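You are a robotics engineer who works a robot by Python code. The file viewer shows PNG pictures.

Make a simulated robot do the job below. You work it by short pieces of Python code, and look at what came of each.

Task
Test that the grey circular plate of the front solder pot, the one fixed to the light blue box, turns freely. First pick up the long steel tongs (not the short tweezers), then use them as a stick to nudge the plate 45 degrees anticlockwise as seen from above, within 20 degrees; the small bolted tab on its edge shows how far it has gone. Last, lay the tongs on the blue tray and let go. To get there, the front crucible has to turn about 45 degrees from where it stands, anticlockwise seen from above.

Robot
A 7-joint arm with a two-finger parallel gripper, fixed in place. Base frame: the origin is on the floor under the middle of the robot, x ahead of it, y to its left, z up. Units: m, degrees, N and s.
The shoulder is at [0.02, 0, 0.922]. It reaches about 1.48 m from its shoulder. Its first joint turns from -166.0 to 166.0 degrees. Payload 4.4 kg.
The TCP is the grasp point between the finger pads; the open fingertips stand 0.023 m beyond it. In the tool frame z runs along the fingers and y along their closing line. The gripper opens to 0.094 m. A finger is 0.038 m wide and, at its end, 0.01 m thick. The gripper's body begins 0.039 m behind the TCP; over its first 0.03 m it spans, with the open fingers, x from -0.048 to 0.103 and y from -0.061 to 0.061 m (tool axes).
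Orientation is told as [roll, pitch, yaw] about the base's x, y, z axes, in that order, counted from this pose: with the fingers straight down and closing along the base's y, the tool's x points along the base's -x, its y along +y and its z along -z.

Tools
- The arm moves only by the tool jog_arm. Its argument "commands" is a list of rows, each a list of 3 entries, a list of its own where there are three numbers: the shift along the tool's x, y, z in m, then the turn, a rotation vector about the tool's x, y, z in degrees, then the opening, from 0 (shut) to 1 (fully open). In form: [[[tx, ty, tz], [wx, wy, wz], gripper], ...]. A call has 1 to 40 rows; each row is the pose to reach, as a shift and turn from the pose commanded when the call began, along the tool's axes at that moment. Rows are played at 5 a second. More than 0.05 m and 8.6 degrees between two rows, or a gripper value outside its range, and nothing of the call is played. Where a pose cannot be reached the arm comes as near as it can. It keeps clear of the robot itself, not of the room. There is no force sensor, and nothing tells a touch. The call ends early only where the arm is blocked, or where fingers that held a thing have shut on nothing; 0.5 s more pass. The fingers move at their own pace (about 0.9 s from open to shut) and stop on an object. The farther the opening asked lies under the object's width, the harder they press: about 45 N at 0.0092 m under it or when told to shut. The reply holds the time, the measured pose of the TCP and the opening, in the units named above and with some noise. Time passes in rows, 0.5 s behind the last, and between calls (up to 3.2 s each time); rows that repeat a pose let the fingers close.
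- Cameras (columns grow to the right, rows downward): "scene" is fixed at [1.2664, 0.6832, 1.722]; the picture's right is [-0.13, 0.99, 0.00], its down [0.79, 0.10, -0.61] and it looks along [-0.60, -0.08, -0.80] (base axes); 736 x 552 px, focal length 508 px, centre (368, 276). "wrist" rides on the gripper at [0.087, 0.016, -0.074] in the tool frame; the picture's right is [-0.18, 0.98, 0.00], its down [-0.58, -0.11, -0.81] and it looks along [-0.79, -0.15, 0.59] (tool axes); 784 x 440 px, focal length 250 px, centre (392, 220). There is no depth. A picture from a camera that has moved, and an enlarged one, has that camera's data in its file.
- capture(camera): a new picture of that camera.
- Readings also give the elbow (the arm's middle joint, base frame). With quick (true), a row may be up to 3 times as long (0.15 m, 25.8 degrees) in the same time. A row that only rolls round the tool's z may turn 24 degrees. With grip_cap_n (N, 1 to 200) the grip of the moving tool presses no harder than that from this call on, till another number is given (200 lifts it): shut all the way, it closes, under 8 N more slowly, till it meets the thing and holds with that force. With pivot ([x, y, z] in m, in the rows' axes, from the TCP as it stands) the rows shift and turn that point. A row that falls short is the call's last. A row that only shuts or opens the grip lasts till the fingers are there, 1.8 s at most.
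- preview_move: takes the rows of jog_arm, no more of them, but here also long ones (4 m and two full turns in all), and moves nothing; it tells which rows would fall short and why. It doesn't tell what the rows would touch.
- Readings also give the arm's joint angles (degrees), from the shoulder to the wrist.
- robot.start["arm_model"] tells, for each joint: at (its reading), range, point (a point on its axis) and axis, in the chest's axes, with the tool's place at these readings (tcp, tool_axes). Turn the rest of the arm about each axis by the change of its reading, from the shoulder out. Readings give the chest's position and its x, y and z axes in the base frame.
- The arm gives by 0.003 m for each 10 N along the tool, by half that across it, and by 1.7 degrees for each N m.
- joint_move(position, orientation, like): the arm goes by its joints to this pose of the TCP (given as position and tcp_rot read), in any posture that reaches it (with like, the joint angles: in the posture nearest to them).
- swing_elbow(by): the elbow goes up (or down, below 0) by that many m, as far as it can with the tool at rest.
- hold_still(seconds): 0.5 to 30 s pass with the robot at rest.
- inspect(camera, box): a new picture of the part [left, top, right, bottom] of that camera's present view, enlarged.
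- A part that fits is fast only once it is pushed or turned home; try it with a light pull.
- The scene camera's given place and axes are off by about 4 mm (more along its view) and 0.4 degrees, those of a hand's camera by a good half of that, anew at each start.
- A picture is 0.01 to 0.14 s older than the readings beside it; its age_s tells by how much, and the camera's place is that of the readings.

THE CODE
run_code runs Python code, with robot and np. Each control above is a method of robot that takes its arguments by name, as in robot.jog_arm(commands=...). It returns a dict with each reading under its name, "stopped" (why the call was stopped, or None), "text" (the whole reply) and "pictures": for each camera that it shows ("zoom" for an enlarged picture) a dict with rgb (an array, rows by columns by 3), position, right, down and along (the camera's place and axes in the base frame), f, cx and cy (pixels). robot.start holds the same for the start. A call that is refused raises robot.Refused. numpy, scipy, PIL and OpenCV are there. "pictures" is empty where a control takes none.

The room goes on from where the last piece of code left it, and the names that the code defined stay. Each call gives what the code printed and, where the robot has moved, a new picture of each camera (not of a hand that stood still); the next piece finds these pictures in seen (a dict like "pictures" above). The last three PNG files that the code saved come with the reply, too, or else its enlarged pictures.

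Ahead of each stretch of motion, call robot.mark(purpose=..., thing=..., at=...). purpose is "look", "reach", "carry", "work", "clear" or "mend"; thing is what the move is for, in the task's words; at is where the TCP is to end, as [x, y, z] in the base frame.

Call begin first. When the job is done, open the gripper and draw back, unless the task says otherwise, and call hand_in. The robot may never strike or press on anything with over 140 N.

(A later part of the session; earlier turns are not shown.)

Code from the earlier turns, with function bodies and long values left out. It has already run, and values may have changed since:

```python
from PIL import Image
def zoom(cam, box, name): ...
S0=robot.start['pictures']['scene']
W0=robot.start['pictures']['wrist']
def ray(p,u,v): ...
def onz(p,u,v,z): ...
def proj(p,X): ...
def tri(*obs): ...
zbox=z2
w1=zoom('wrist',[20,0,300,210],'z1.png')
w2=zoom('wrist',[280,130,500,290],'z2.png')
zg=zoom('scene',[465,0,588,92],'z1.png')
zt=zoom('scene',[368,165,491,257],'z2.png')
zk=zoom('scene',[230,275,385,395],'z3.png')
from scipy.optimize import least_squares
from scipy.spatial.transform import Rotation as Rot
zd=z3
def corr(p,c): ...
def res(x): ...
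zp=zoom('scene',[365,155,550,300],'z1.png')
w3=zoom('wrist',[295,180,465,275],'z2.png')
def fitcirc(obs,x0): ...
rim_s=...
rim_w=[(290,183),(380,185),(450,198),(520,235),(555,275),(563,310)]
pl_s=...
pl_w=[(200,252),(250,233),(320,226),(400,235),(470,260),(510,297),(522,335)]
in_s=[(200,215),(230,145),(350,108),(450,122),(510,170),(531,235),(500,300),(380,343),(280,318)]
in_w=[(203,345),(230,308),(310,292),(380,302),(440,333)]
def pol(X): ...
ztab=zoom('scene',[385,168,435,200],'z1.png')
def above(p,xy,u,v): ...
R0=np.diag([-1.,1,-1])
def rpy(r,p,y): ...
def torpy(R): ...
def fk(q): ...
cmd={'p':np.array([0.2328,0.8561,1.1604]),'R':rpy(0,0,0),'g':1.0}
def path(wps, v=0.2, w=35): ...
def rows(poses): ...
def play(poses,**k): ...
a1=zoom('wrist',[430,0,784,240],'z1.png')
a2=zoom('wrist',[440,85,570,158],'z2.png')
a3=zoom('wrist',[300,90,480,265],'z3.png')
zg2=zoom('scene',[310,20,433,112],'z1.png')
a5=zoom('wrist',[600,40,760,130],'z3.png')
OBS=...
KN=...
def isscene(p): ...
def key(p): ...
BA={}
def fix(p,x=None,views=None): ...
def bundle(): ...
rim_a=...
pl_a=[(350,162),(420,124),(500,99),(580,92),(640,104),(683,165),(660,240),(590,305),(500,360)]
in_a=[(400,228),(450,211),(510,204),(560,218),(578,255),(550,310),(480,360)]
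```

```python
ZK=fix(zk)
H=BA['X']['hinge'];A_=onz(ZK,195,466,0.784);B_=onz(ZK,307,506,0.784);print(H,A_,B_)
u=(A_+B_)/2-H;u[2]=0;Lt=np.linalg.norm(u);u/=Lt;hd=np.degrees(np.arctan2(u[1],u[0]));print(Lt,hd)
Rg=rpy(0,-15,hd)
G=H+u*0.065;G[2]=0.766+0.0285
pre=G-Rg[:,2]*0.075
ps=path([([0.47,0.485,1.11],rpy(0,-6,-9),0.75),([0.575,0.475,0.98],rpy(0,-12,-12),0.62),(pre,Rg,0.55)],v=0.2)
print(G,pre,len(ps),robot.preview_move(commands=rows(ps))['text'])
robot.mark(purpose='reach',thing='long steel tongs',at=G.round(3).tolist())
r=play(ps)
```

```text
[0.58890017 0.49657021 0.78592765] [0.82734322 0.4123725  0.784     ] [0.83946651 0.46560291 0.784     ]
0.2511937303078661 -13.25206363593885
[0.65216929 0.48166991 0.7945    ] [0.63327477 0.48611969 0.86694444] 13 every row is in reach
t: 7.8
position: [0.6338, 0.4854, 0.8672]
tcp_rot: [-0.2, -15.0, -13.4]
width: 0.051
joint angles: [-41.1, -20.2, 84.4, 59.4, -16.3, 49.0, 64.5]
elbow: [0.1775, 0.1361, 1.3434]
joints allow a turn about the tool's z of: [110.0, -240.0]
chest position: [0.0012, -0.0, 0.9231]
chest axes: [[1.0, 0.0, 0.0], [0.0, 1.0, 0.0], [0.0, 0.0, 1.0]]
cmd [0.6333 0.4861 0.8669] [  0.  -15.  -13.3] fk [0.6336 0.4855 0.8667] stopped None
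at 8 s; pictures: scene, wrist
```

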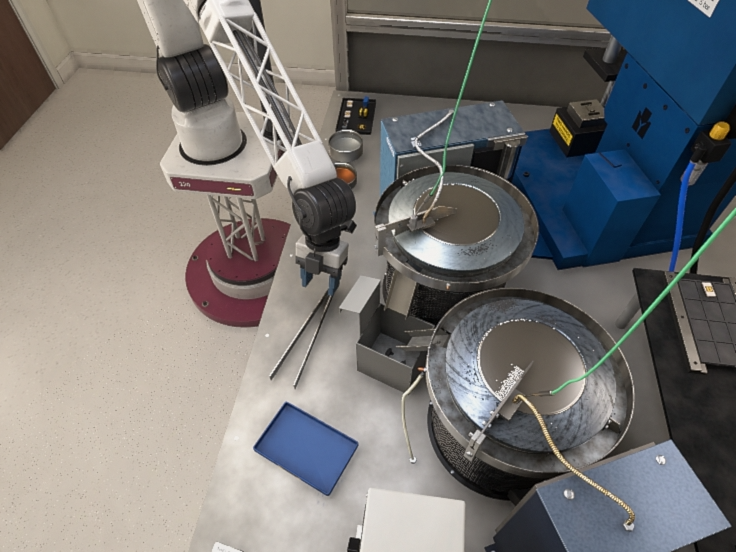

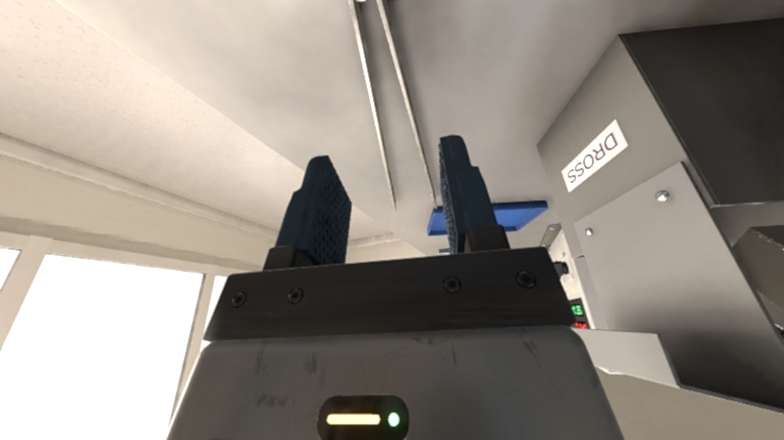

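```python
import cv2
WB=seen['wrist']
b1=zoom('wrist',[290,0,500,120],'z1.png')
b2=zoom('wrist',[360,170,560,260],'z2.png')
def draw(p,pts,name,col=(255,0,0),r=2):
    im=np.ascontiguousarray(p['rgb']).copy();q=fix(p)
    for X in pts:
        uv=proj(q,X)
        if np.all(np.abs(uv)<5000): cv2.circle(im,tuple(int(round(a)) for a in uv),r,col,-1)
    Image.fromarray(im).save(name)
print(proj(fix(b2),A_),proj(fix(b2),B_))
draw(b1,[H+u*s+[0,0,-0.002] for s in np.arange(0,0.12,0.01)],'z1.png')
```

```text
{'position': array([0.5384, 0.5239, 0.9143]), 'right': array([0.4017, 0.9147, 0.045 ]), 'down': array([ 0.3199, -0.1862,  0.929 ]), 'along': array([ 0.8581, -0.3586, -0.3675]), 'f': 917.4, 'cx': 381.0, 'cy': 806.7, 'age_s': 0.038, 'rgb': (440, 784, 3)}
{'position': array([0.5384, 0.5239, 0.9143]), 'right': array([0.4017, 0.9147, 0.045 ]), 'down': array([ 0.3199, -0.1862,  0.929 ]), 'along': array([ 0.8581, -0.3586, -0.3675]), 'f': 980.8, 'cx': 125.4, 'cy': 239.6, 'age_s': 0.038, 'rgb': (440, 784, 3)}
[142.25995129 213.21191943] [302.40869289 194.65619663]
at 8 s; pictures: z2.png, z1.png
```

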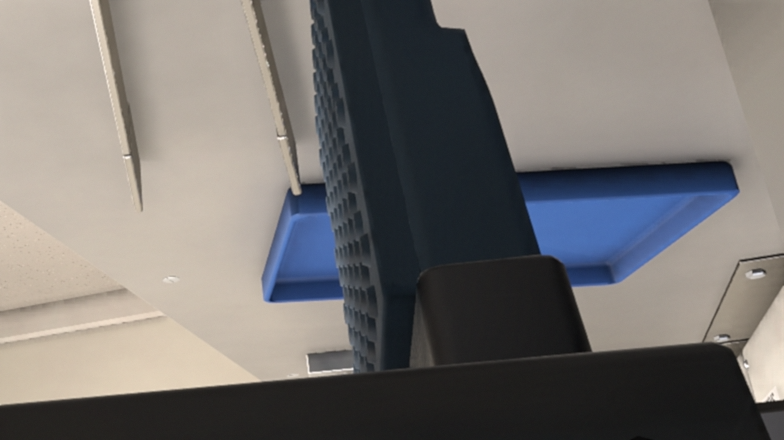

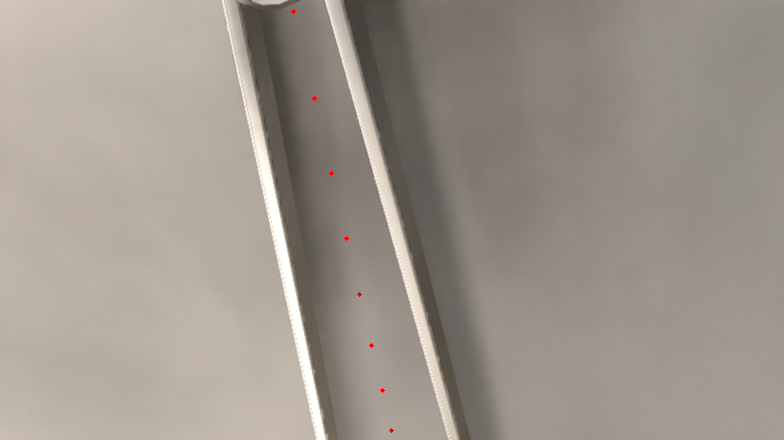

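```python
OBS['dot4'].append((b2,171,280));OBS['tipA']=[(zk,195,466),(b2,141,210),(a3,378.5,297)];OBS['tipB']=[(zk,307,506),(b2,297,193),(a3,425,296)]
import io,contextlib
with contextlib.redirect_stdout(io.StringIO()): bundle()
X=BA['X'];print({k:X[k].round(4) for k in('dot3','dot4','hinge','tipA','tipB','tab')})
H=X['hinge'];u=(X['tipA']+X['tipB'])/2-H;u[2]=0;Lt=np.linalg.norm(u);u/=Lt;hd=np.degrees(np.arctan2(u[1],u[0]));print(Lt,hd)
Rg=rpy(0,-15,hd);G=H+u*0.065;G[2]=X['dot3'][2]-0.001+0.0285
robot.mark(purpose='reach',thing='long steel tongs',at=G.round(3).tolist())
ps=path([(G,Rg,0.45)],v=0.08)+[(G,Rg,0.0)]
r=play(ps)
```

```text
{'dot3': array([0.7256, 0.3751, 0.7638]), 'dot4': array([0.9553, 0.3753, 0.7637]), 'hinge': array([0.5894, 0.4958, 0.7829]), 'tipA': array([0.8291, 0.4116, 0.7821]), 'tipB': array([0.8413, 0.4642, 0.7824]), 'tab': array([0.4554, 0.6371, 1.0001])}
0.25255932860172947 -13.248660593025864
t: 10.6
position: [0.6517, 0.4808, 0.7906]
tcp_rot: [-0.2, -14.9, -13.4]
width: 0.0113
joint angles: [-39.9, -13.2, 82.7, 60.3, -17.8, 42.8, 65.7]
elbow: [0.2182, 0.1689, 1.3254]
joints allow a turn about the tool's z of: [110.0, -240.0]
chest position: [0.0012, -0.0, 0.9231]
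chest axes: [[1.0, 0.0, 0.0], [0.0, 1.0, 0.0], [0.0, 0.0, 1.0]]
cmd [0.6526 0.4809 0.7913] [  0.  -15.  -13.2] fk [0.6526 0.481  0.7907] stopped None
at 11 s; pictures: scene, wrist
```

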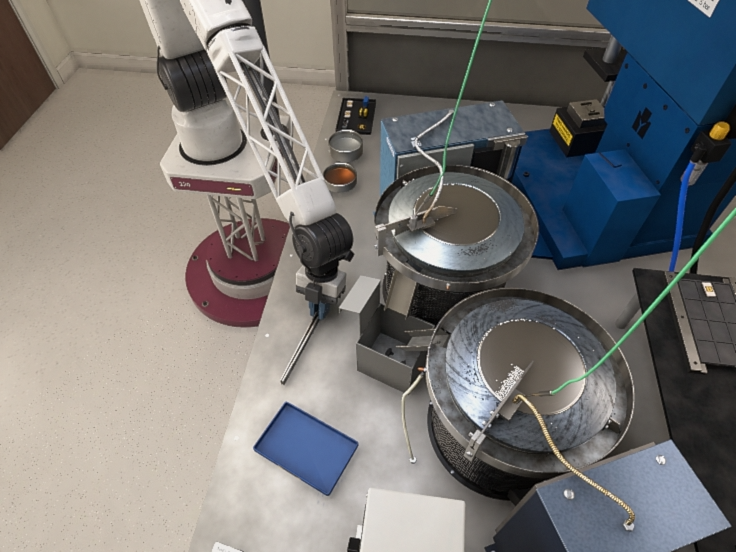

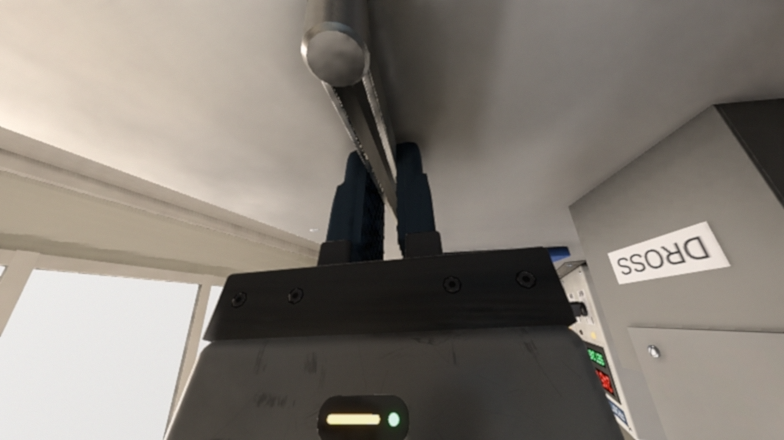

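```python
WG=seen['wrist']
g1=zoom('scene',[245,298,368,390],'z1.png')
g2=zoom('wrist',[270,0,470,230],'z2.png')
# armoured cable: match curves between scene and the earlier wrist view
cab_s=[(203,225),(208,255),(230,282),(262,306),(295,328),(309,360),(309,400),(303,440),(288,475),(268,508),(250,535)]
cab_w=np.array([(311,110),(309,150),(322,182),(345,215),(367,248),(388,290),(403,335),(408,375),(400,408)])
cw_=np.concatenate([np.linspace(cab_w[i],cab_w[i+1],20) for i in range(len(cab_w)-1)])
ZB=fix(zbox);A1=fix(a1)
for s_ in cab_s:
    c=[tri((ZB,*s_),(A1,*w)) for w in cw_];e=np.array([a[1][0] for a in c])
    idx=[i for i in range(len(e)) if e[i]<0.002 and e[i]==e[max(0,i-8):i+9].min()]
    print(s_,[(c[i][0].tolist(),i) for i in idx][:5])
```

```text
{'position': array([1.2664, 0.6832, 1.722 ]), 'right': array([-0.1307,  0.9914,  0.    ]), 'down': array([ 0.7886,  0.104 , -0.6061]), 'along': array([-0.6009, -0.0792, -0.7954]), 'f': 3042.1, 'cx': 736.0, 'cy': -130.9, 'age_s': 0.03, 'rgb': (552, 736, 3)}
{'position': array([0.5559, 0.521 , 0.8389]), 'right': array([0.402 , 0.9146, 0.0431]), 'down': array([ 0.3227, -0.1855,  0.9281]), 'along': array([ 0.8569, -0.3592, -0.3697]), 'f': 478.7, 'cx': 434.1, 'cy': 420.9, 'age_s': 0.033, 'rgb': (440, 784, 3)}
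(203, 225) [([0.3825, 0.6566, 1.049], 0), ([0.4014, 0.6575, 1.0636], 35)]
(208, 255) [([0.3888, 0.6607, 1.0364], 0), ([0.3894, 0.6607, 1.0369], 1), ([0.4066, 0.6612, 1.0504], 31)]
(230, 282) [([0.4268, 0.6731, 1.0516], 54)]
(262, 306) [([0.4518, 0.6889, 1.0593], 83), ([0.4526, 0.689, 1.0601], 84)]
(295, 328) [([0.4873, 0.7041, 1.0776], 116), ([0.4882, 0.7042, 1.0785], 117), ([0.5161, 0.7033, 1.1016], 154)]
(309, 360) [([0.5051, 0.7115, 1.0753], 125), ([0.506, 0.7115, 1.0761], 126), ([0.5225, 0.7108, 1.0902], 147)]
(309, 400) [([0.4987, 0.7143, 1.0467], 104), ([0.5455, 0.7134, 1.0888], 159)]
(303, 440) [([0.4933, 0.7143, 1.0174], 85)]
(288, 475) [([0.4856, 0.7099, 0.9873], 63)]
(268, 508) [([0.4449, 0.7026, 0.9243], 0), ([0.4756, 0.7028, 0.9547], 38)]
(250, 535) []
at 11 s; pictures: z1.png, z2.png
```

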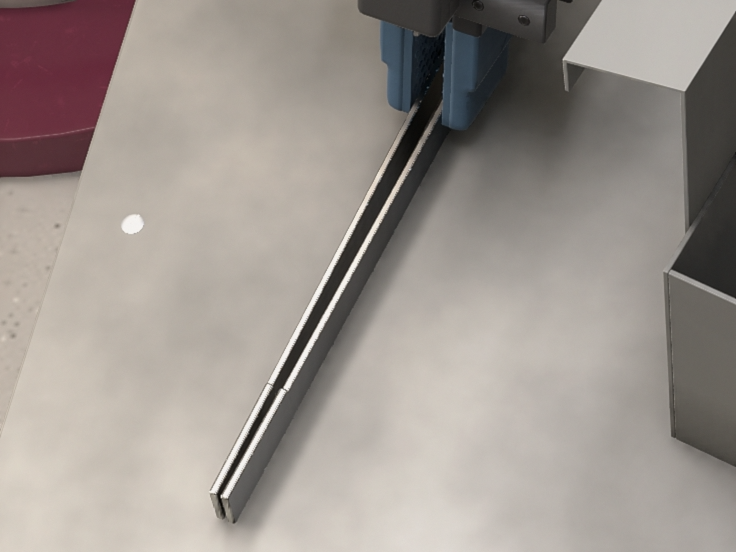

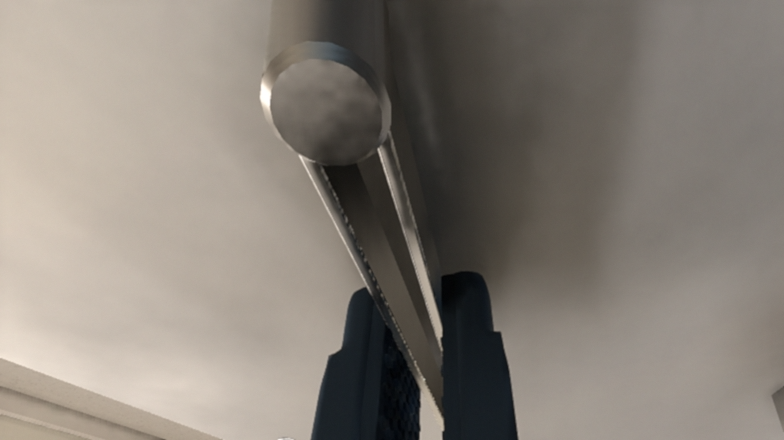

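```python
G1=fix(g1)
top=(onz(G1,213,492,0.782)+onz(G1,226,498,0.782))/2;bot=above(G1,onz(G1,226,498,0.782)[:2],232,523)
print('tip top',top,'bottom',bot,'thick',np.linalg.norm(onz(G1,210,491,0.782)-onz(G1,229,499,0.782)))
Gp=cmd['p'].copy();Gp[2]-=0.0005;GR=cmd['R'].copy()
tipc=top.copy();tipc[2]=0.773;tipT=GR.T@(tipc-Gp);upT=GR.T@np.array([0,0,1.]);hinT=GR.T@(np.r_[H[:2],0.773]-Gp);print(tipT,hinT)
for a,b,c in((rim_s,rim_w,rim_a),(pl_s,pl_w,pl_a[:-1]),(in_s,in_w,in_a)):
    print(fitcirc([(fix(zp),a),(fix(w2),b),(fix(a1),c)],[0.5,0.78,1.0,0.12]))
C=np.array([0.5515,0.7497])
def oncyl(p,u,v,r):
    o,d=ray(p,u,v);o2=o[:2]-C;a=d[:2]@d[:2];b=o2@d[:2];c=o2@o2-r*r
    return o+d*(-b+np.sqrt(b*b-a*c))/a
print('floor',[oncyl(fix(a1),*q,0.158)[2].round(4) for q in[(717,90),(690,25),(712,150)]],[oncyl(fix(ztab),*q,0.158)[2].round(4) for q in[(180,335),(100,400),(20,480)]])
print('rim',[oncyl(fix(ztab),*q,0.159)[2].round(4) for q in[(190,198),(400,90),(50,308)]])
for k in('tab','bolt1','bolt2','shield'):print(k,pol(BA['X'][k]))
print('tab root',pol(tri((fix(ztab),342,270),(fix(a2),329,259))[0]))
def work(th,r,z,pitch=66,lean=6,dy=0):
    R=Rot.from_euler('ZXY',[th+90+dy,lean,pitch],degrees=True).as_matrix()@R0
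    tip=np.r_[C+r*np.array([np.cos(np.radians(th)),np.sin(np.radians(th))]),z]
    return tip-R@tipT,R,0.0
hov=work(-137.5,0.146,1.06)
ps=path([([0.638,0.478,0.93],rpy(0,-6,-15),0),([0.56,0.495,1.13],rpy(3,26,-25),0),([0.47,0.575,1.245],rpy(9,54,-31),0),hov],v=0.19,w=32)
print(hov[0],torpy(hov[1]),len(ps),robot.preview_move(commands=rows(ps))['text'])
for p,R,g in ps: print(p.round(3),pol(p+R@tipT),(p-R[:,2]*0.177).round(3))
```

```text
tip top [0.83507253 0.43737633 0.782     ] bottom [0.83615152 0.43929749 0.76327838] thick 0.007355150819933401
[-0.17655621 -0.00051535  0.06576015] [6.73981939e-02 2.85963638e-18 3.92769062e-04]
(array([0.5506, 0.7499, 1.0013, 0.1596]), np.float64(0.0032))
(array([0.5533, 0.7498, 1.0073, 0.1312]), np.float64(0.0062))
(array([0.5524, 0.7494, 1.0201, 0.0838]), np.float64(0.0031))
floor [np.float64(0.9766), np.float64(0.9761), np.float64(0.9811)] [np.float64(0.9774), np.float64(0.9768), np.float64(0.9768)]
rim [np.float64(1.0018), np.float64(1.0016), np.float64(1.0026)]
tab (0.148, -130.5, array([0.4554, 0.6371, 1.0001]))
bolt1 (0.1331, -132.8, array([0.461 , 0.6521, 1.0038]))
bolt2 (0.1338, -137.1, array([0.4535, 0.6586, 1.0039]))
shield (0.1762, -134.2, array([0.4286, 0.6235, 1.0397]))
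tab root (0.1313, -129.9, array([0.4673, 0.649 , 1.0047]))
[0.42181447 0.64678448 1.24706296] [ 14.48877467  65.30449535 -34.28767865] 19 every row is in reach
[0.652 0.481 0.804] (0.4216, -47.9, array([0.8341, 0.4369, 0.7838])) [0.609 0.491 0.975]
[0.65  0.48  0.828] (0.4209, -48.2, array([0.8321, 0.4359, 0.8042])) [0.611 0.49  1.   ]
[0.648 0.479 0.864] (0.4195, -48.8, array([0.828 , 0.4343, 0.834 ])) [0.614 0.488 1.038]
[0.643 0.478 0.9  ] (0.4169, -49.6, array([0.8218, 0.4323, 0.862 ])) [0.617 0.485 1.075]
[0.637 0.478 0.936] (0.4126, -50.8, array([0.8122, 0.4298, 0.8872])) [0.621 0.482 1.112]
[0.628 0.478 0.971] (0.406, -52.6, array([0.7982, 0.4273, 0.9092])) [0.624 0.478 1.148]
[0.616 0.479 1.006] (0.3965, -54.8, array([0.7798, 0.4255, 0.9287])) [0.626 0.472 1.183]
[0.603 0.481 1.04 ] (0.3838, -57.6, array([0.7572, 0.4257, 0.9466])) [0.628 0.467 1.215]
[0.588 0.484 1.073] (0.3678, -60.8, array([0.7309, 0.4286, 0.9636])) [0.629 0.461 1.244]
[0.572 0.49  1.106] (0.3485, -64.5, array([0.7017, 0.4352, 0.9806])) [0.628 0.456 1.271]
[0.555 0.497 1.138] (0.3262, -68.6, array([0.6706, 0.4461, 0.9983])) [0.625 0.453 1.295]
[0.538 0.508 1.169] (0.301, -73.2, array([0.6384, 0.4615, 1.0167])) [0.62  0.453 1.316]
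[0.52  0.521 1.197] (0.2735, -78.6, array([0.6055, 0.4815, 1.0343])) [0.612 0.455 1.333]
[0.501 0.538 1.221] (0.2443, -85.1, array([0.5724, 0.5063, 1.0494])) [0.602 0.461 1.345]
[0.482 0.559 1.238] (0.2141, -93.3, array([0.5394, 0.5359, 1.0602])) [0.588 0.47  1.349]
[0.463 0.585 1.247] (0.1847, -104.0, array([0.5069, 0.5705, 1.0649])) [0.57  0.484 1.345]
[0.442 0.615 1.249] (0.1597, -118.6, array([0.4751, 0.6095, 1.0637])) [0.549 0.502 1.334]
[0.429 0.636 1.248] (0.1489, -130.8, array([0.4542, 0.637 , 1.0613])) [0.534 0.515 1.324]
[0.422 0.647 1.247] (0.146, -137.5, array([0.4439, 0.6511, 1.06  ])) [0.526 0.522 1.319]
at 11 s; pictures: scene, wrist
```

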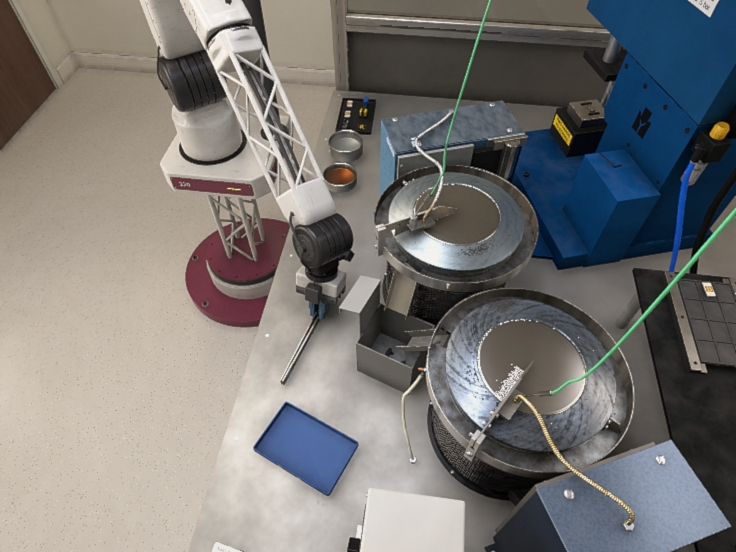

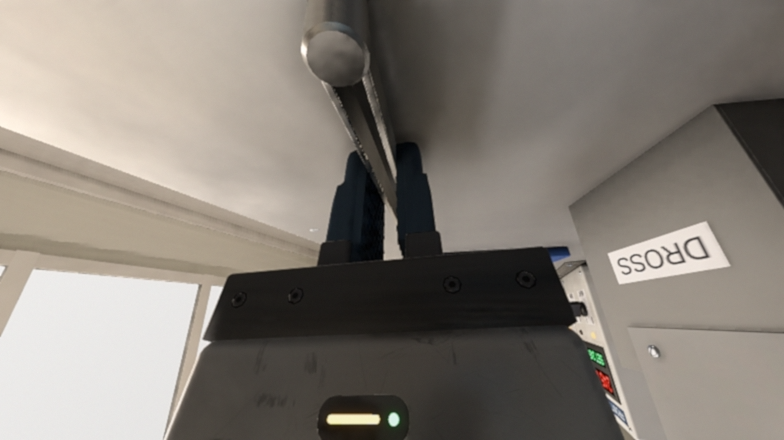

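```python
hov=work(-137.5,0.146,1.065)
ps=path([([0.638,0.478,0.93],rpy(0,-6,-15),0),([0.56,0.495,1.13],rpy(3,26,-25),0),([0.47,0.575,1.25],rpy(9,54,-31),0),hov],v=0.18,w=30)
robot.mark(purpose='carry',thing='long steel tongs, to the tab of the front solder pot plate',at=hov[0].round(3).tolist())
r=play(ps)
```

```text
t: 15.0
position: [0.4229, 0.6459, 1.2508]
tcp_rot: [14.6, 65.3, -34.1]
width: 0.0113
joint angles: [-45.9, -24.5, 64.7, 66.7, 68.5, 78.0, 70.1]
elbow: [0.1004, 0.0843, 1.4579]
joints allow a turn about the tool's z of: [110.0, -250.0]
chest position: [0.0012, -0.0, 0.9231]
chest axes: [[1.0, 0.0, 0.0], [0.0, 1.0, 0.0], [0.0, 0.0, 1.0]]
cmd [0.4218 0.6468 1.2521] [ 14.5  65.3 -34.3] fk [0.4217 0.646  1.2502] stopped None
at 15 s; pictures: scene, wrist
```

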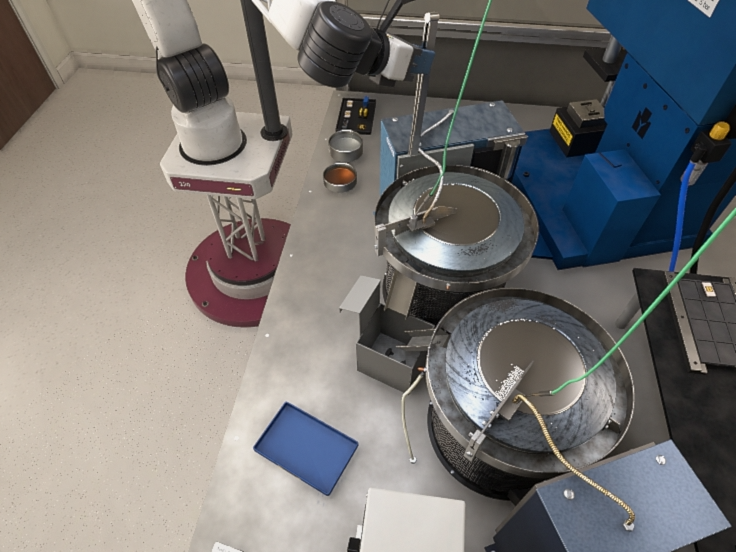

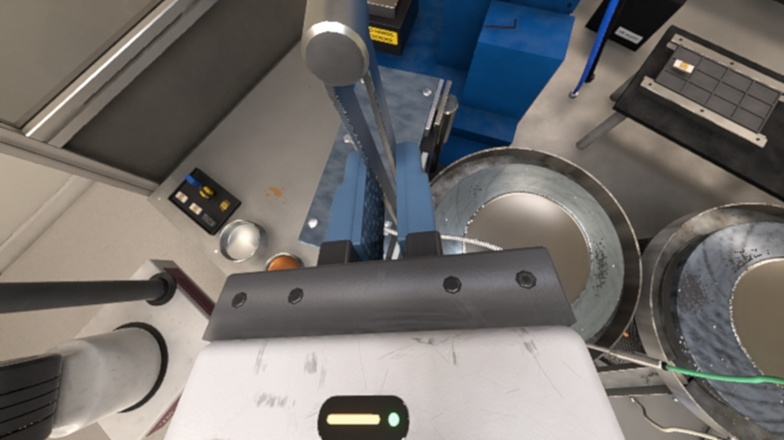

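```python
WH=seen['wrist'];SH=seen['scene']
h1=zoom('scene',[355,120,478,212],'z1.png')
def tipcorners(p,R): return [p+R@(tipT+a*0.009*upT+[0,b*0.0037,0]) for a in(-1,1) for b in(-1,1)]
pm,Rm,_=fk(r['joint angles'])
ins=work(-137.5,0.146,0.99)
draw(h1,tipcorners(pm,Rm)+tipcorners(*ins[:2]),'z1.png')
h2=zoom('wrist',[400,130,784,400],'z2.png')
th=np.radians(np.arange(0,360,5))
draw(h2,[np.r_[C+r_*np.array([np.cos(a),np.sin(a)]),z] for r_,z in((0.1596,1.0015),(0.131,1.006)) for a in th],'z2.png',r=1)
gs=np.concatenate([np.linspace((412,218),(431,193),30),np.linspace((431,193),(443,172),30),np.linspace((443,172),(448,140),30),np.linspace((448,140),(490,0),140)])
for w in[(610,351),(663,365),(700,375),(740,379),(783,381)]:
    c=[tri((fix(SH),*s_),(fix(WH),*w)) for s_ in gs];i=np.argmin([a[1][0] for a in c]);print(w,gs[i],c[i])
```

```text
{'position': array([1.2664, 0.6832, 1.722 ]), 'right': array([-0.1307,  0.9914,  0.    ]), 'down': array([ 0.7886,  0.104 , -0.6061]), 'along': array([-0.6009, -0.0792, -0.7954]), 'f': 3042.1, 'cx': 77.8, 'cy': 934.2, 'age_s': 0.021, 'rgb': (552, 736, 3)}
{'position': array([0.4476, 0.6255, 1.3626]), 'right': array([ 0.7837,  0.6178, -0.0643]), 'down': array([ 0.5936, -0.7756, -0.215 ]), 'along': array([-0.1827,  0.1303, -0.9745]), 'f': 407.7, 'cx': 145.2, 'cy': 146.7, 'age_s': 0.024, 'rgb': (440, 784, 3)}
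(610, 351) [423.79310345 202.48275862] (array([0.6295, 0.684 , 1.1113]), [0.0001, 0.0001])
(663, 365) [429.68965517 194.72413793] (array([0.6421, 0.6923, 1.1421]), [0.0003, 0.0003])
(700, 375) [433.06896552 189.37931034] (array([0.648 , 0.6965, 1.1598]), [0.0002, 0.0002])
(740, 379) [438.03448276 180.68965517] (array([0.6481, 0.7025, 1.179 ]), [0.0002, 0.0002])
(783, 381) [443.17241379 170.89655172] (array([0.6457, 0.7081, 1.1975]), [0.0001, 0.0001])
at 15 s; pictures: z1.png, z2.png
```

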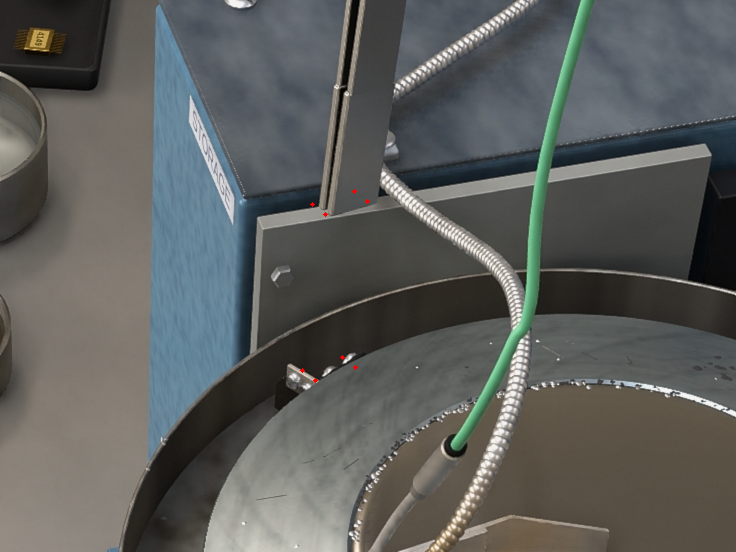

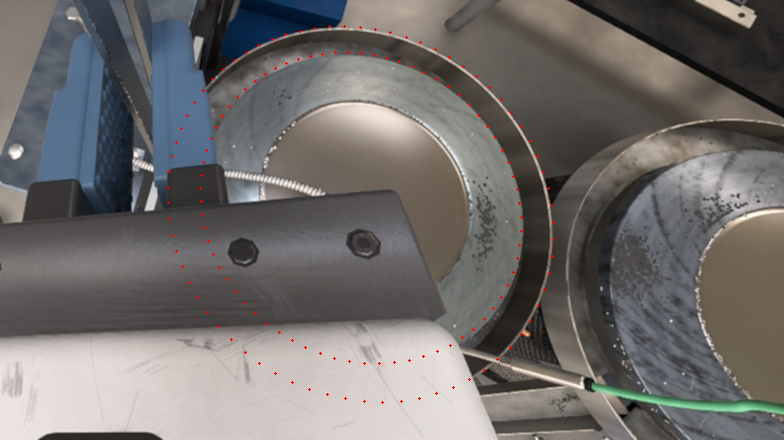

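```python
ins=work(-136.3,0.146,0.9915)
robot.mark(purpose='reach',thing='bolted tab of the grey circular plate, with the tip of the tongs',at=ins[0].round(3).tolist())
r=play(path([ins],v=0.06))
i1=zoom('scene',[355,130,478,222],'z1.png')
pm,Rm,_=fk(r['joint angles']);print(pol(pm+Rm@tipT),proj(fix(i1),np.array(tipcorners(pm,Rm))))
```

```text
t: 17.2
position: [0.4222, 0.6454, 1.1794]
tcp_rot: [14.6, 65.3, -33.1]
width: 0.0113
joint angles: [-45.7, -23.4, 67.0, 68.9, 69.3, 76.9, 64.3]
elbow: [0.1122, 0.0956, 1.4456]
joints allow a turn about the tool's z of: [110.0, -240.0]
chest position: [0.0012, -0.0, 0.9231]
chest axes: [[1.0, 0.0, 0.0], [0.0, 1.0, 0.0], [0.0, 0.0, 1.0]]
cmd [0.424  0.6441 1.1786] [ 14.5  65.3 -33.1] fk [0.4237 0.6446 1.178 ] stopped None
{'position': array([1.2664, 0.6832, 1.722 ]), 'right': array([-0.1307,  0.9914,  0.    ]), 'down': array([ 0.7886,  0.104 , -0.6061]), 'along': array([-0.6009, -0.0792, -0.7954]), 'f': 3042.1, 'cx': 77.8, 'cy': 874.4, 'age_s': 0.05, 'rgb': (552, 736, 3)}
(0.1457, -136.5, array([0.4458, 0.6493, 0.991 ])) [[336.69612803 297.94445997]
 [349.80374977 307.59859377]
 [297.30392329 311.5435891 ]
 [310.35542935 321.3271144 ]]
at 17 s; pictures: scene, wrist, z1.png
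```

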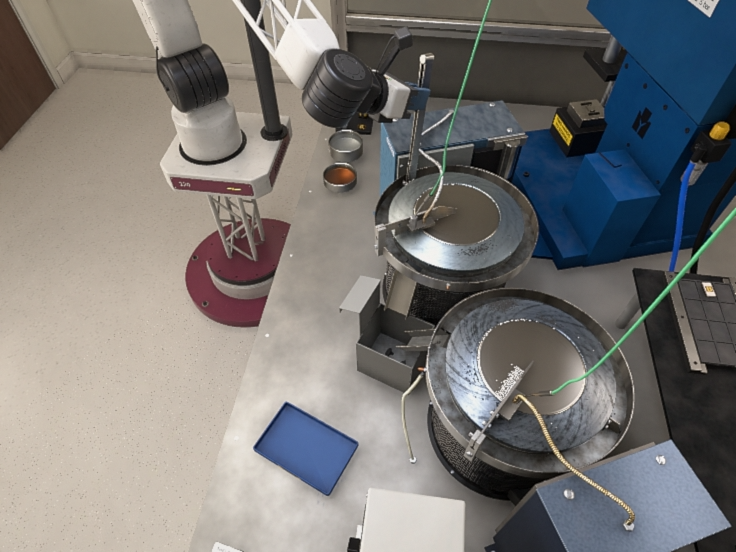

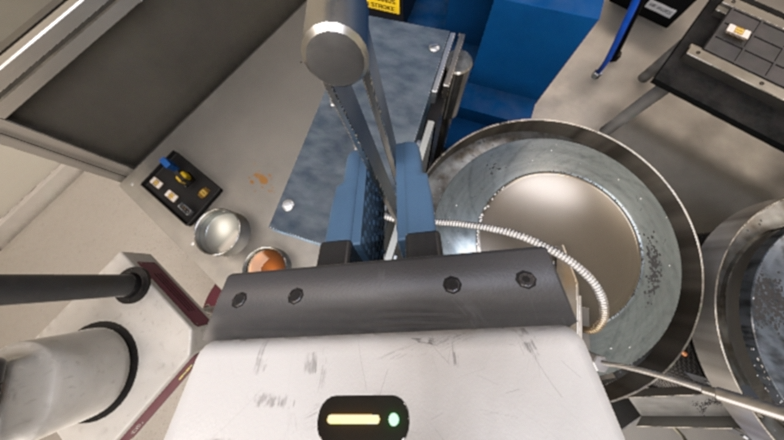

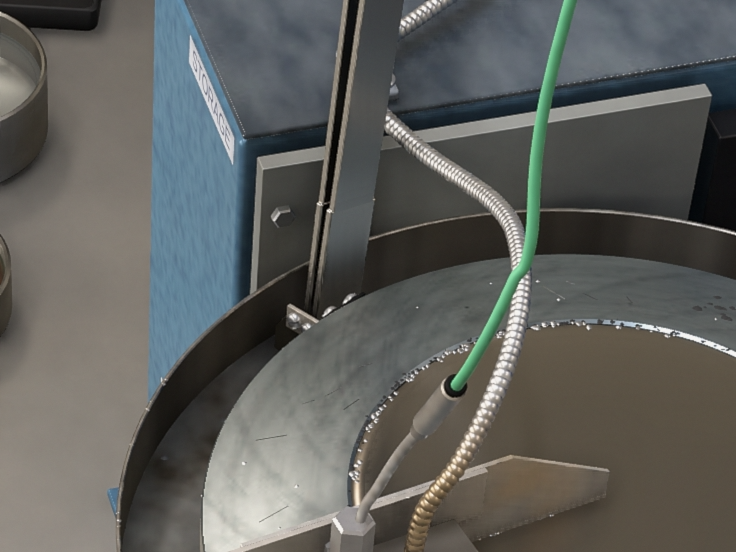

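```python
def arc(t0,t1,step=2.2):
    n=int(np.ceil(abs(t1-t0)/step))+3
    st=np.minimum(np.minimum(np.arange(1,n+1)/3,np.arange(n,0,-1)/5),1);s=np.cumsum(st)/st.sum()
    return [work(t,0.146,0.9915,dy=-10*(t+136.3)/47.5) for t in t0+(t1-t0)*s]
full=arc(-136.3,-88.7);print(robot.preview_move(commands=rows(full))['text'],full[-1][0])
robot.mark(purpose='work',thing='grey circular plate of the front solder pot, nudged anticlockwise with the tongs',at=full[-1][0].round(3).tolist())
r=play(arc(-136.3,-121))
i2=zoom('scene',[355,150,478,242],'z1.png')
```

```text
every row is in reach [0.54030854 0.5865956  1.17856296]
t: 19.7
position: [0.4555, 0.617, 1.1778]
tcp_rot: [15.3, 66.0, -20.2]
width: 0.0112
joint angles: [-42.4, -19.2, 66.5, 64.7, 64.7, 90.7, 59.1]
elbow: [0.146, 0.1163, 1.4338]
joints allow a turn about the tool's z of: [120.0, -240.0]
chest position: [0.0012, -0.0, 0.9231]
chest axes: [[1.0, 0.0, 0.0], [0.0, 1.0, 0.0], [0.0, 0.0, 1.0]]
cmd [0.4558 0.6153 1.1786] [ 14.5  65.3 -21. ] fk [0.4563 0.6151 1.1768] stopped None
{'position': array([1.2664, 0.6832, 1.722 ]), 'right': array([-0.1307,  0.9914,  0.    ]), 'down': array([ 0.7886,  0.104 , -0.6061]), 'along': array([-0.6009, -0.0792, -0.7954]), 'f': 3042.1, 'cx': 77.8, 'cy': 754.7, 'age_s': 0.046, 'rgb': (552, 736, 3)}
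at 20 s; pictures: scene, wrist, z1.png
```

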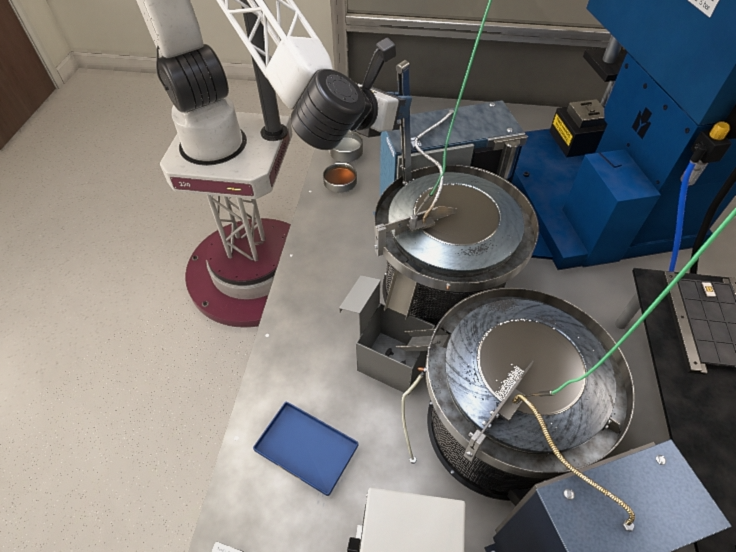

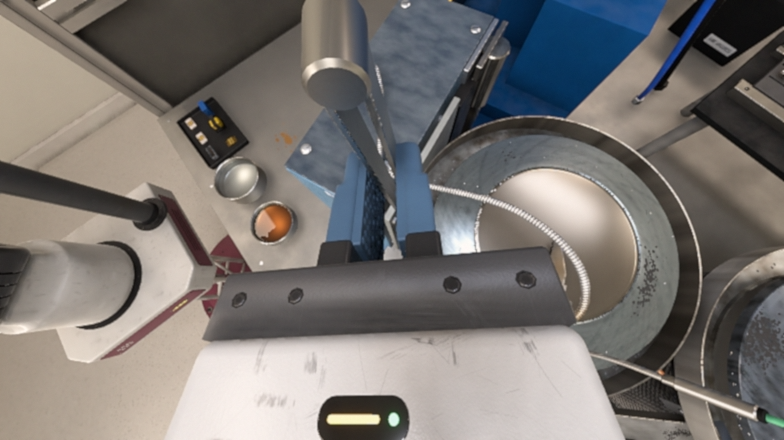

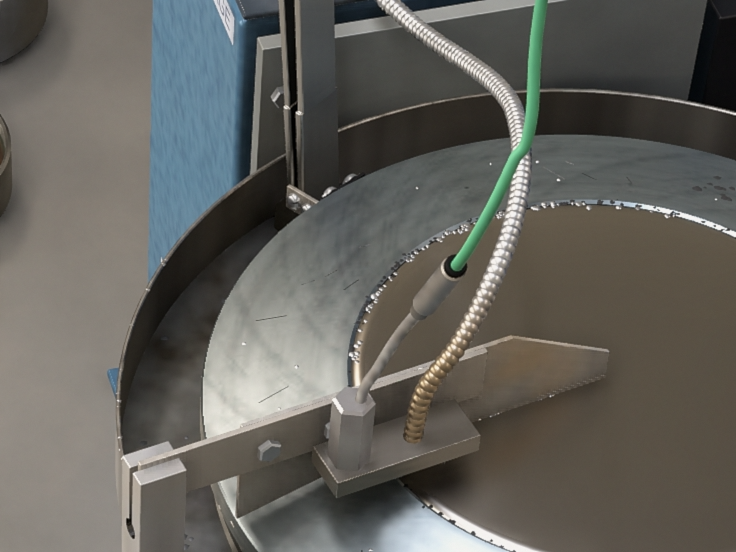

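```python
WP=seen['wrist']
Rmeas=rpy(*r['tcp_rot']);print('rot err tool',np.degrees(Rot.from_matrix(cmd['R'].T@Rmeas).as_rotvec()),np.degrees(Rot.from_matrix(cmd['R'].T@fk(r['joint angles'])[1]).as_rotvec()))
def unwrap(p,t0=-180,t1=180,dt=0.1):
    q=fix(p);th=np.radians(np.arange(t0,t1,dt));rr=np.linspace(0.088,0.128,120)
    TH,RR=np.meshgrid(th,rr);Z=np.interp(RR,[0.0838,0.131],[1.020,1.0065])
    Xs=np.stack([C[0]+RR*np.cos(TH),C[1]+RR*np.sin(TH),Z],-1);uv=proj(q,Xs).astype(np.float32)
    return cv2.remap(cv2.cvtColor(np.ascontiguousarray(p['rgb']),cv2.COLOR_RGB2GRAY),uv[...,0],uv[...,1],cv2.INTER_CUBIC).astype(np.float32)
def hp(a): return a-cv2.GaussianBlur(a,(0,0),8)
U0=hp(unwrap(zp))
def turned():
    p=robot.inspect(camera='scene',box=[365,155,550,300])['pictures']['zoom'];U=hp(unwrap(p));U=np.hstack([U,U[:,:900]]);out=[]
    for a,b in((5,45),(90,165)):
        t=U0[:,(a+180)*10:(b+180)*10];m=cv2.matchTemplate(U,t,cv2.TM_CCOEFF_NORMED)[0];i=m.argmax()
        out.append((round(i/10-180-a,2),round(float(m[i]),2)))
    return out,p
print(turned()[0])
j1=zoom('scene',[385,160,435,200],'z1.png')
j2=zoom('scene',[340,50,480,200],'z2.png')
j3=zoom('wrist',[270,0,470,270],'z3.png')
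```

```text
rot err tool [-0.07440584  0.75782209 -0.14344904] [-0.07453332  0.8050669   0.00711958]
[(np.float64(0.0), 0.99), (np.float64(0.0), 0.91)]
{'position': array([1.2664, 0.6832, 1.722 ]), 'right': array([-0.1307,  0.9914,  0.    ]), 'down': array([ 0.7886,  0.104 , -0.6061]), 'along': array([-0.6009, -0.0792, -0.7954]), 'f': 7015.8, 'cx': -211.6, 'cy': 1600.8, 'age_s': 0.046, 'rgb': (552, 736, 3)}
{'position': array([1.2664, 0.6832, 1.722 ]), 'right': array([-0.1307,  0.9914,  0.    ]), 'down': array([ 0.7886,  0.104 , -0.6061]), 'along': array([-0.6009, -0.0792, -0.7954]), 'f': 1870.9, 'cx': 213.4, 'cy': 831.7, 'age_s': 0.046, 'rgb': (552, 736, 3)}
{'position': array([0.4868, 0.6006, 1.2882]), 'right': array([ 0.6217,  0.7808, -0.0624]), 'down': array([ 0.7528, -0.6175, -0.2278]), 'along': array([-0.2164,  0.0947, -0.9717]), 'f': 407.7, 'cx': 427.9, 'cy': 358.5, 'age_s': 0.049, 'rgb': (440, 784, 3)}
at 20 s; pictures: z1.png, z2.png, z3.png
```

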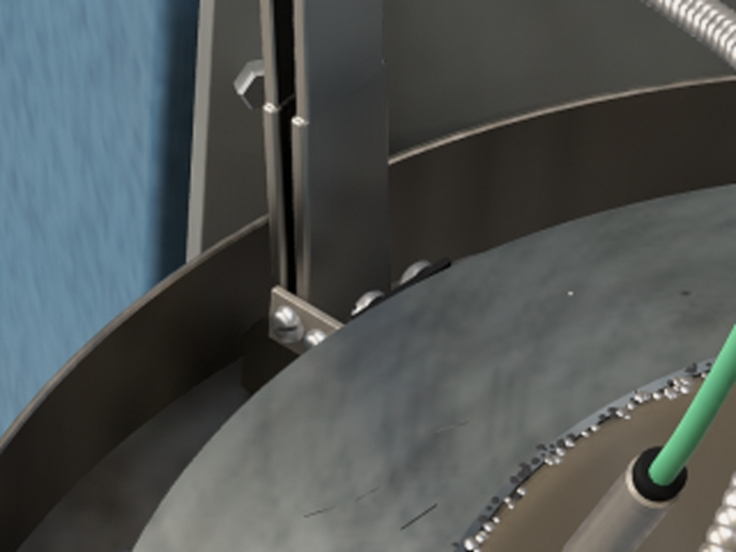

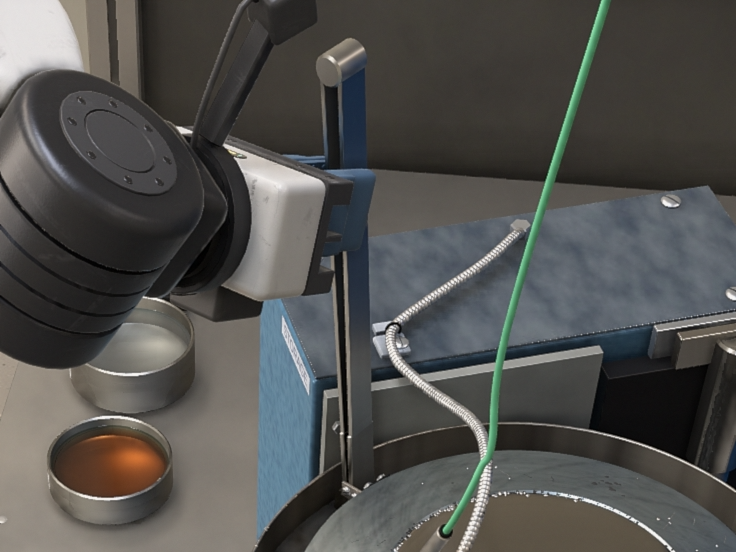

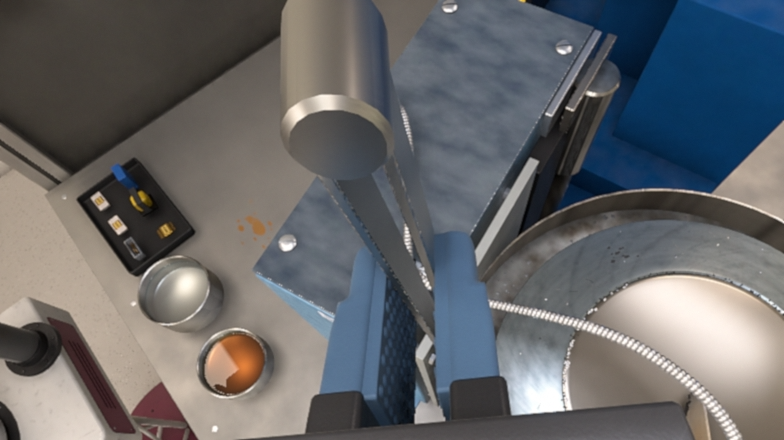

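```python
G1=fix(g1)
markW=(onz(G1,270,384,0.782)+onz(G1,286,390,0.782))/2
markT0=GR.T@(markW-Gp);faceT0=GR.T@(H-Gp);tipT0=tipT.copy();upT0=upT.copy()
print('mark from tip',np.linalg.norm(markW-top))
def rel(p,pos,R):  # camera expressed in the tool frame
    q=corr(p,np.r_[np.array([p['right'],p['down'],p['along']]).T@BA['x'][6:9],np.array([p['right'],p['down'],p['along']]).T@BA['x'][9:12]])
    q['position']=R.T@(q['position']-pos)
    for k in('right','down','along'): q[k]=R.T@q[k]
    return q
WT=rel(W0,np.array(robot.start['position']),rpy(*robot.start['tcp_rot']));print(WT['position'])
def wt(p): q=dict(WT);q.update(f=p['f'],cx=p['cx'],cy=p['cy']);return q
print('hinge face at grasp pred',proj(wt(g2),faceT0),'seen (329,110)')
o,d=ray(wt(g2),329,110);faceT1=o+d*((faceT0-o)@upT0)/(d@upT0);print(faceT0,faceT1)
piv=np.array([0,0,0.017])
def mv(X,x): return Rot.from_rotvec([0,np.radians(x[0]),0]).apply(X-piv)+piv+[x[1],0,x[2]]
pm=(fk(r['joint angles'])[0]*2+np.array(r['position']))/3;Rm=fk(r['joint angles'])[1]
def rs(x):
    return np.r_[(proj(wt(j3),mv(faceT1,x))-[339,142])/3,(proj(fix(j2),pm+Rm@mv(faceT0,x))-[328,69])/2,(proj(fix(j1),pm+Rm@mv(markT0,x))-[285,114])/5]
s=least_squares(rs,[10,0,0]);print(s.x,s.fun.round(1));xg=s.x
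tipT=mv(tipT0,xg);upT=Rot.from_rotvec([0,np.radians(xg[0]),0]).apply(upT0);print(tipT,upT)
print('tip now',pol(pm+Rm@tipT),'front edge',pol(pm+Rm@(tipT+0.009*upT)),'cmd tip',pol(cmd['p']+cmd['R']@tipT))
print(proj(wt(j3),mv(markT0,xg)),proj(wt(j3),tipT+0.009*upT))
j4=zoom('wrist',[350,195,440,265],'z1.png')
```

```text
mark from tip 0.04367223539836163
[ 0.08510382  0.01737425 -0.07445865]
hinge face at grasp pred [321.91626821  95.10661088] seen (329,110)
[ 6.48266290e-02  2.82516477e-18 -9.20444154e-03] [ 0.06299989  0.00013281 -0.00871497]
[9.42067124e+00 2.18357201e-03 3.13083846e-03] [ 0.1 -1.8 -2.5  4.1 -0.8 -0.9]
[-0.1640103  -0.00051535  0.09713243] [-4.13432960e-01 -3.46944695e-18 -9.10534561e-01]
tip now (0.1478, -135.2, array([0.4465, 0.6456, 0.9891])) front edge (0.1464, -131.8, array([0.454 , 0.6406, 0.9889])) cmd tip (0.1479, -134.2, array([0.4485, 0.6437, 0.9902]))
[462.3097907 372.0418765] [466.89842023 381.81925437]
{'position': array([0.4868, 0.6006, 1.2882]), 'right': array([ 0.6217,  0.7808, -0.0624]), 'down': array([ 0.7528, -0.6175, -0.2278]), 'along': array([-0.2164,  0.0947, -0.9717]), 'f': 1572.7, 'cx': 373.1, 'cy': 157.1, 'age_s': 0.049, 'rgb': (440, 784, 3)}
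at 20 s; pictures: z1.png
```

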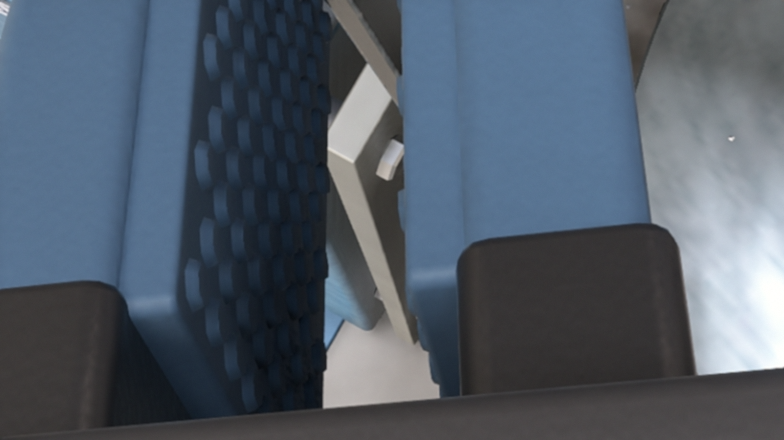

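```python
n=15;ps=[]
st=np.minimum(np.minimum(np.arange(1,n+1)/3,np.arange(n,0,-1)/3),1);s=np.cumsum(st)/st.sum()
for k,a in enumerate(s):
    b=min(1,(k+1)/3)
    th=-134.2-1.5*b+1.2*max(0,(a-0.6)/0.4)
    ps.append(work(th,0.1479-0.0012*b,0.9902,pitch=66-0.4*a,lean=6-1.5*a,dy=10-82*a))
def side(t): return work(t,0.1467,0.9902,pitch=65.6,lean=4.5,dy=-72)
ps+=[side(t) for t in(-133.6,-132.5,-131.3,-130.1,-129.1,-128.5)]
print(robot.preview_move(commands=rows(ps+[side(t) for t in np.arange(-125,-80,5)]))['text'])
print(rows(ps)[0],ps[-1][0])
robot.mark(purpose='mend',thing='long steel tongs: turn their flat side to the tab of the plate',at=ps[-1][0].round(3).tolist())
r=play(ps)
def state(r):
    pm,Rm,_=fk(r['joint angles'])
    print('rot err tool',np.degrees(Rot.from_matrix(cmd['R'].T@Rm).as_rotvec()).round(2),'tip',pol(pm+Rm@tipT),'turned',turned()[0])
state(r)
k1=zoom('scene',[355,130,478,222],'z1.png')
```

```text
every row is in reach
[[0.00092, -0.00025, 0.00198], [-2.33, -0.279, 1.08], 0.0] [0.43948229 0.62052557 1.17914364]
t: 24.4
position: [0.4384, 0.623, 1.1802]
tcp_rot: [5.9, 66.0, -105.1]
width: 0.0115
joint angles: [-52.7, -38.7, 68.8, 83.3, 84.8, 14.6, 86.3]
elbow: [0.019, -0.0, 1.4555]
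joints allow a turn about the tool's z of: [130.0, -290.0]
chest position: [0.0012, -0.0, 0.9231]
chest axes: [[1.0, 0.0, 0.0], [0.0, 1.0, 0.0], [0.0, 0.0, 1.0]]
cmd [0.4395 0.6205 1.1791] [  10.8   65.2 -100.7] fk [0.438  0.6222 1.179 ] stopped None
rot err tool [1.05 0.48 1.99] tip (0.1474, -132.3, array([0.4523, 0.6406, 0.9898])) turned [(np.float64(0.1), 0.98), (np.float64(0.1), 0.88)]
{'position': array([1.2664, 0.6832, 1.722 ]), 'right': array([-0.1307,  0.9914,  0.    ]), 'down': array([ 0.7886,  0.104 , -0.6061]), 'along': array([-0.6009, -0.0792, -0.7954]), 'f': 3042.1, 'cx': 77.8, 'cy': 874.4, 'age_s': 0.037, 'rgb': (552, 736, 3)}
at 24 s; pictures: scene, wrist, z1.png
```

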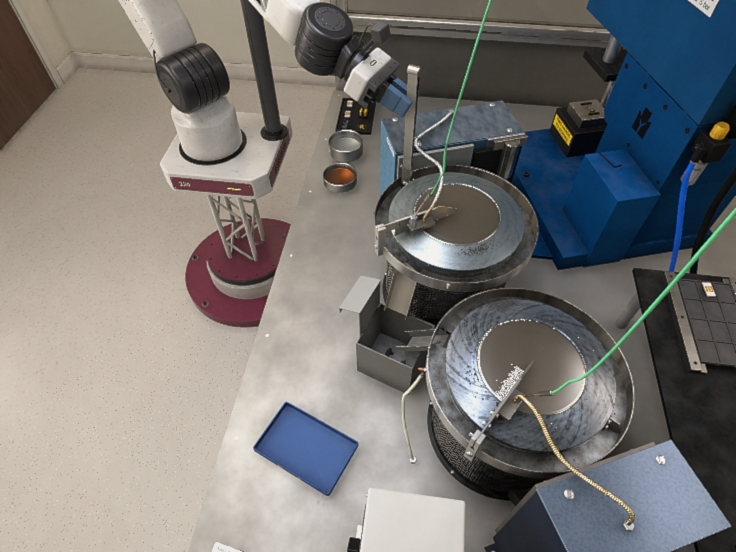

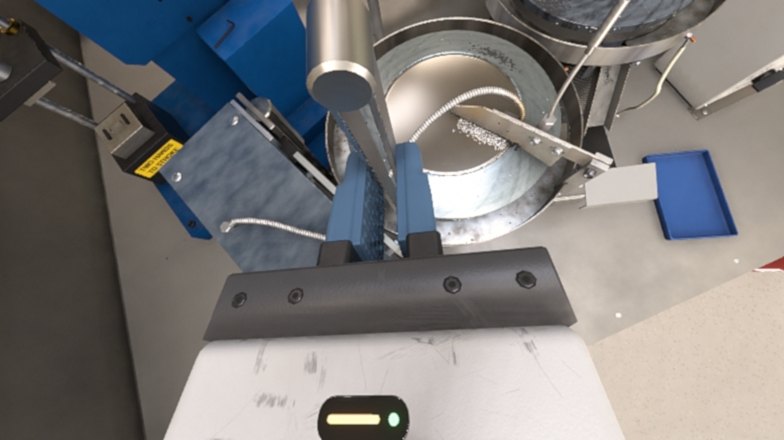

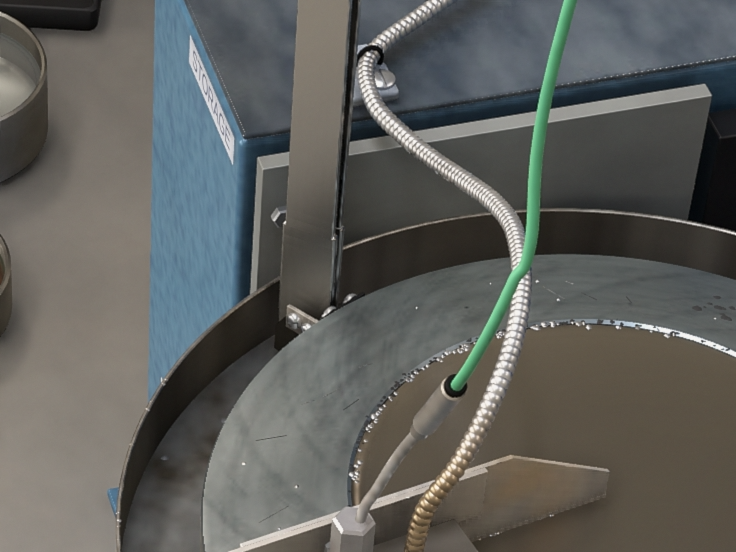

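```python
def fine(p,ref=None):
    U=hp(unwrap(p));U=np.hstack([U,U[:,:900]]);out=[]
    for a,b in((5,45),(90,165)):
        t=U0[:,(a+180)*10:(b+180)*10];m=cv2.matchTemplate(U,t,cv2.TM_CCOEFF_NORMED)[0];i=m.argmax()
        d=0.5*(m[i-1]-m[i+1])/(m[i-1]-2*m[i]+m[i+1])
        out.append((round(float((i+d)/10-180-a),3),round(float(m[i]),2)))
    return out
for i in range(3): print(fine(turned()[1]))
# earlier zooms, relative to the one before any contact
def relturn(pa,pb,a=-125,b=-85):
    A=hp(unwrap(pa,a,b,0.05));B=hp(unwrap(pb,a-2,b+2,0.05));m=cv2.matchTemplate(B,A,cv2.TM_CCOEFF_NORMED)[0];i=m.argmax()
    return round(float((i+0.5*(m[i-1]-m[i+1])/(m[i-1]-2*m[i]+m[i+1]))*0.05-2),3),m[i]
for nm,p in(('i1',i1),('i2',i2),('k1',k1)): print(nm,relturn(zt,p))
k2=zoom('scene',[385,160,435,200],'z1.png')
k3=zoom('wrist',[320,0,640,260],'z2.png')
k4=zoom('scene',[360,55,450,125],'z3.png')
```

```text
[(0.066, 0.98), (0.094, 0.88)]
[(0.067, 0.98), (0.097, 0.88)]
[(0.067, 0.98), (0.096, 0.88)]
i1 (-0.026, np.float32(0.9079691))
i2 (0.035, np.float32(0.92264134))
k1 (0.084, np.float32(0.93046904))
{'position': array([1.2664, 0.6832, 1.722 ]), 'right': array([-0.1307,  0.9914,  0.    ]), 'down': array([ 0.7886,  0.104 , -0.6061]), 'along': array([-0.6009, -0.0792, -0.7954]), 'f': 7015.8, 'cx': -211.6, 'cy': 1600.8, 'age_s': 0.037, 'rgb': (552, 736, 3)}
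{'position': array([0.439 , 0.5874, 1.2885]), 'right': array([ 0.9012, -0.4141, -0.1278]), 'down': array([-0.4327, -0.8766, -0.2108]), 'along': array([-0.0248,  0.2452, -0.9692]), 'f': 423.4, 'cx': 243.1, 'cy': 372.3, 'age_s': 0.04, 'rgb': (440, 784, 3)}
{'position': array([1.2664, 0.6832, 1.722 ]), 'right': array([-0.1307,  0.9914,  0.    ]), 'down': array([ 0.7886,  0.104 , -0.6061]), 'along': array([-0.6009, -0.0792, -0.7954]), 'f': 4009.0, 'cx': 76.2, 'cy': 1742.7, 'age_s': 0.037, 'rgb': (552, 736, 3)}
at 24 s; pictures: z1.png, z2.png, z3.png
```

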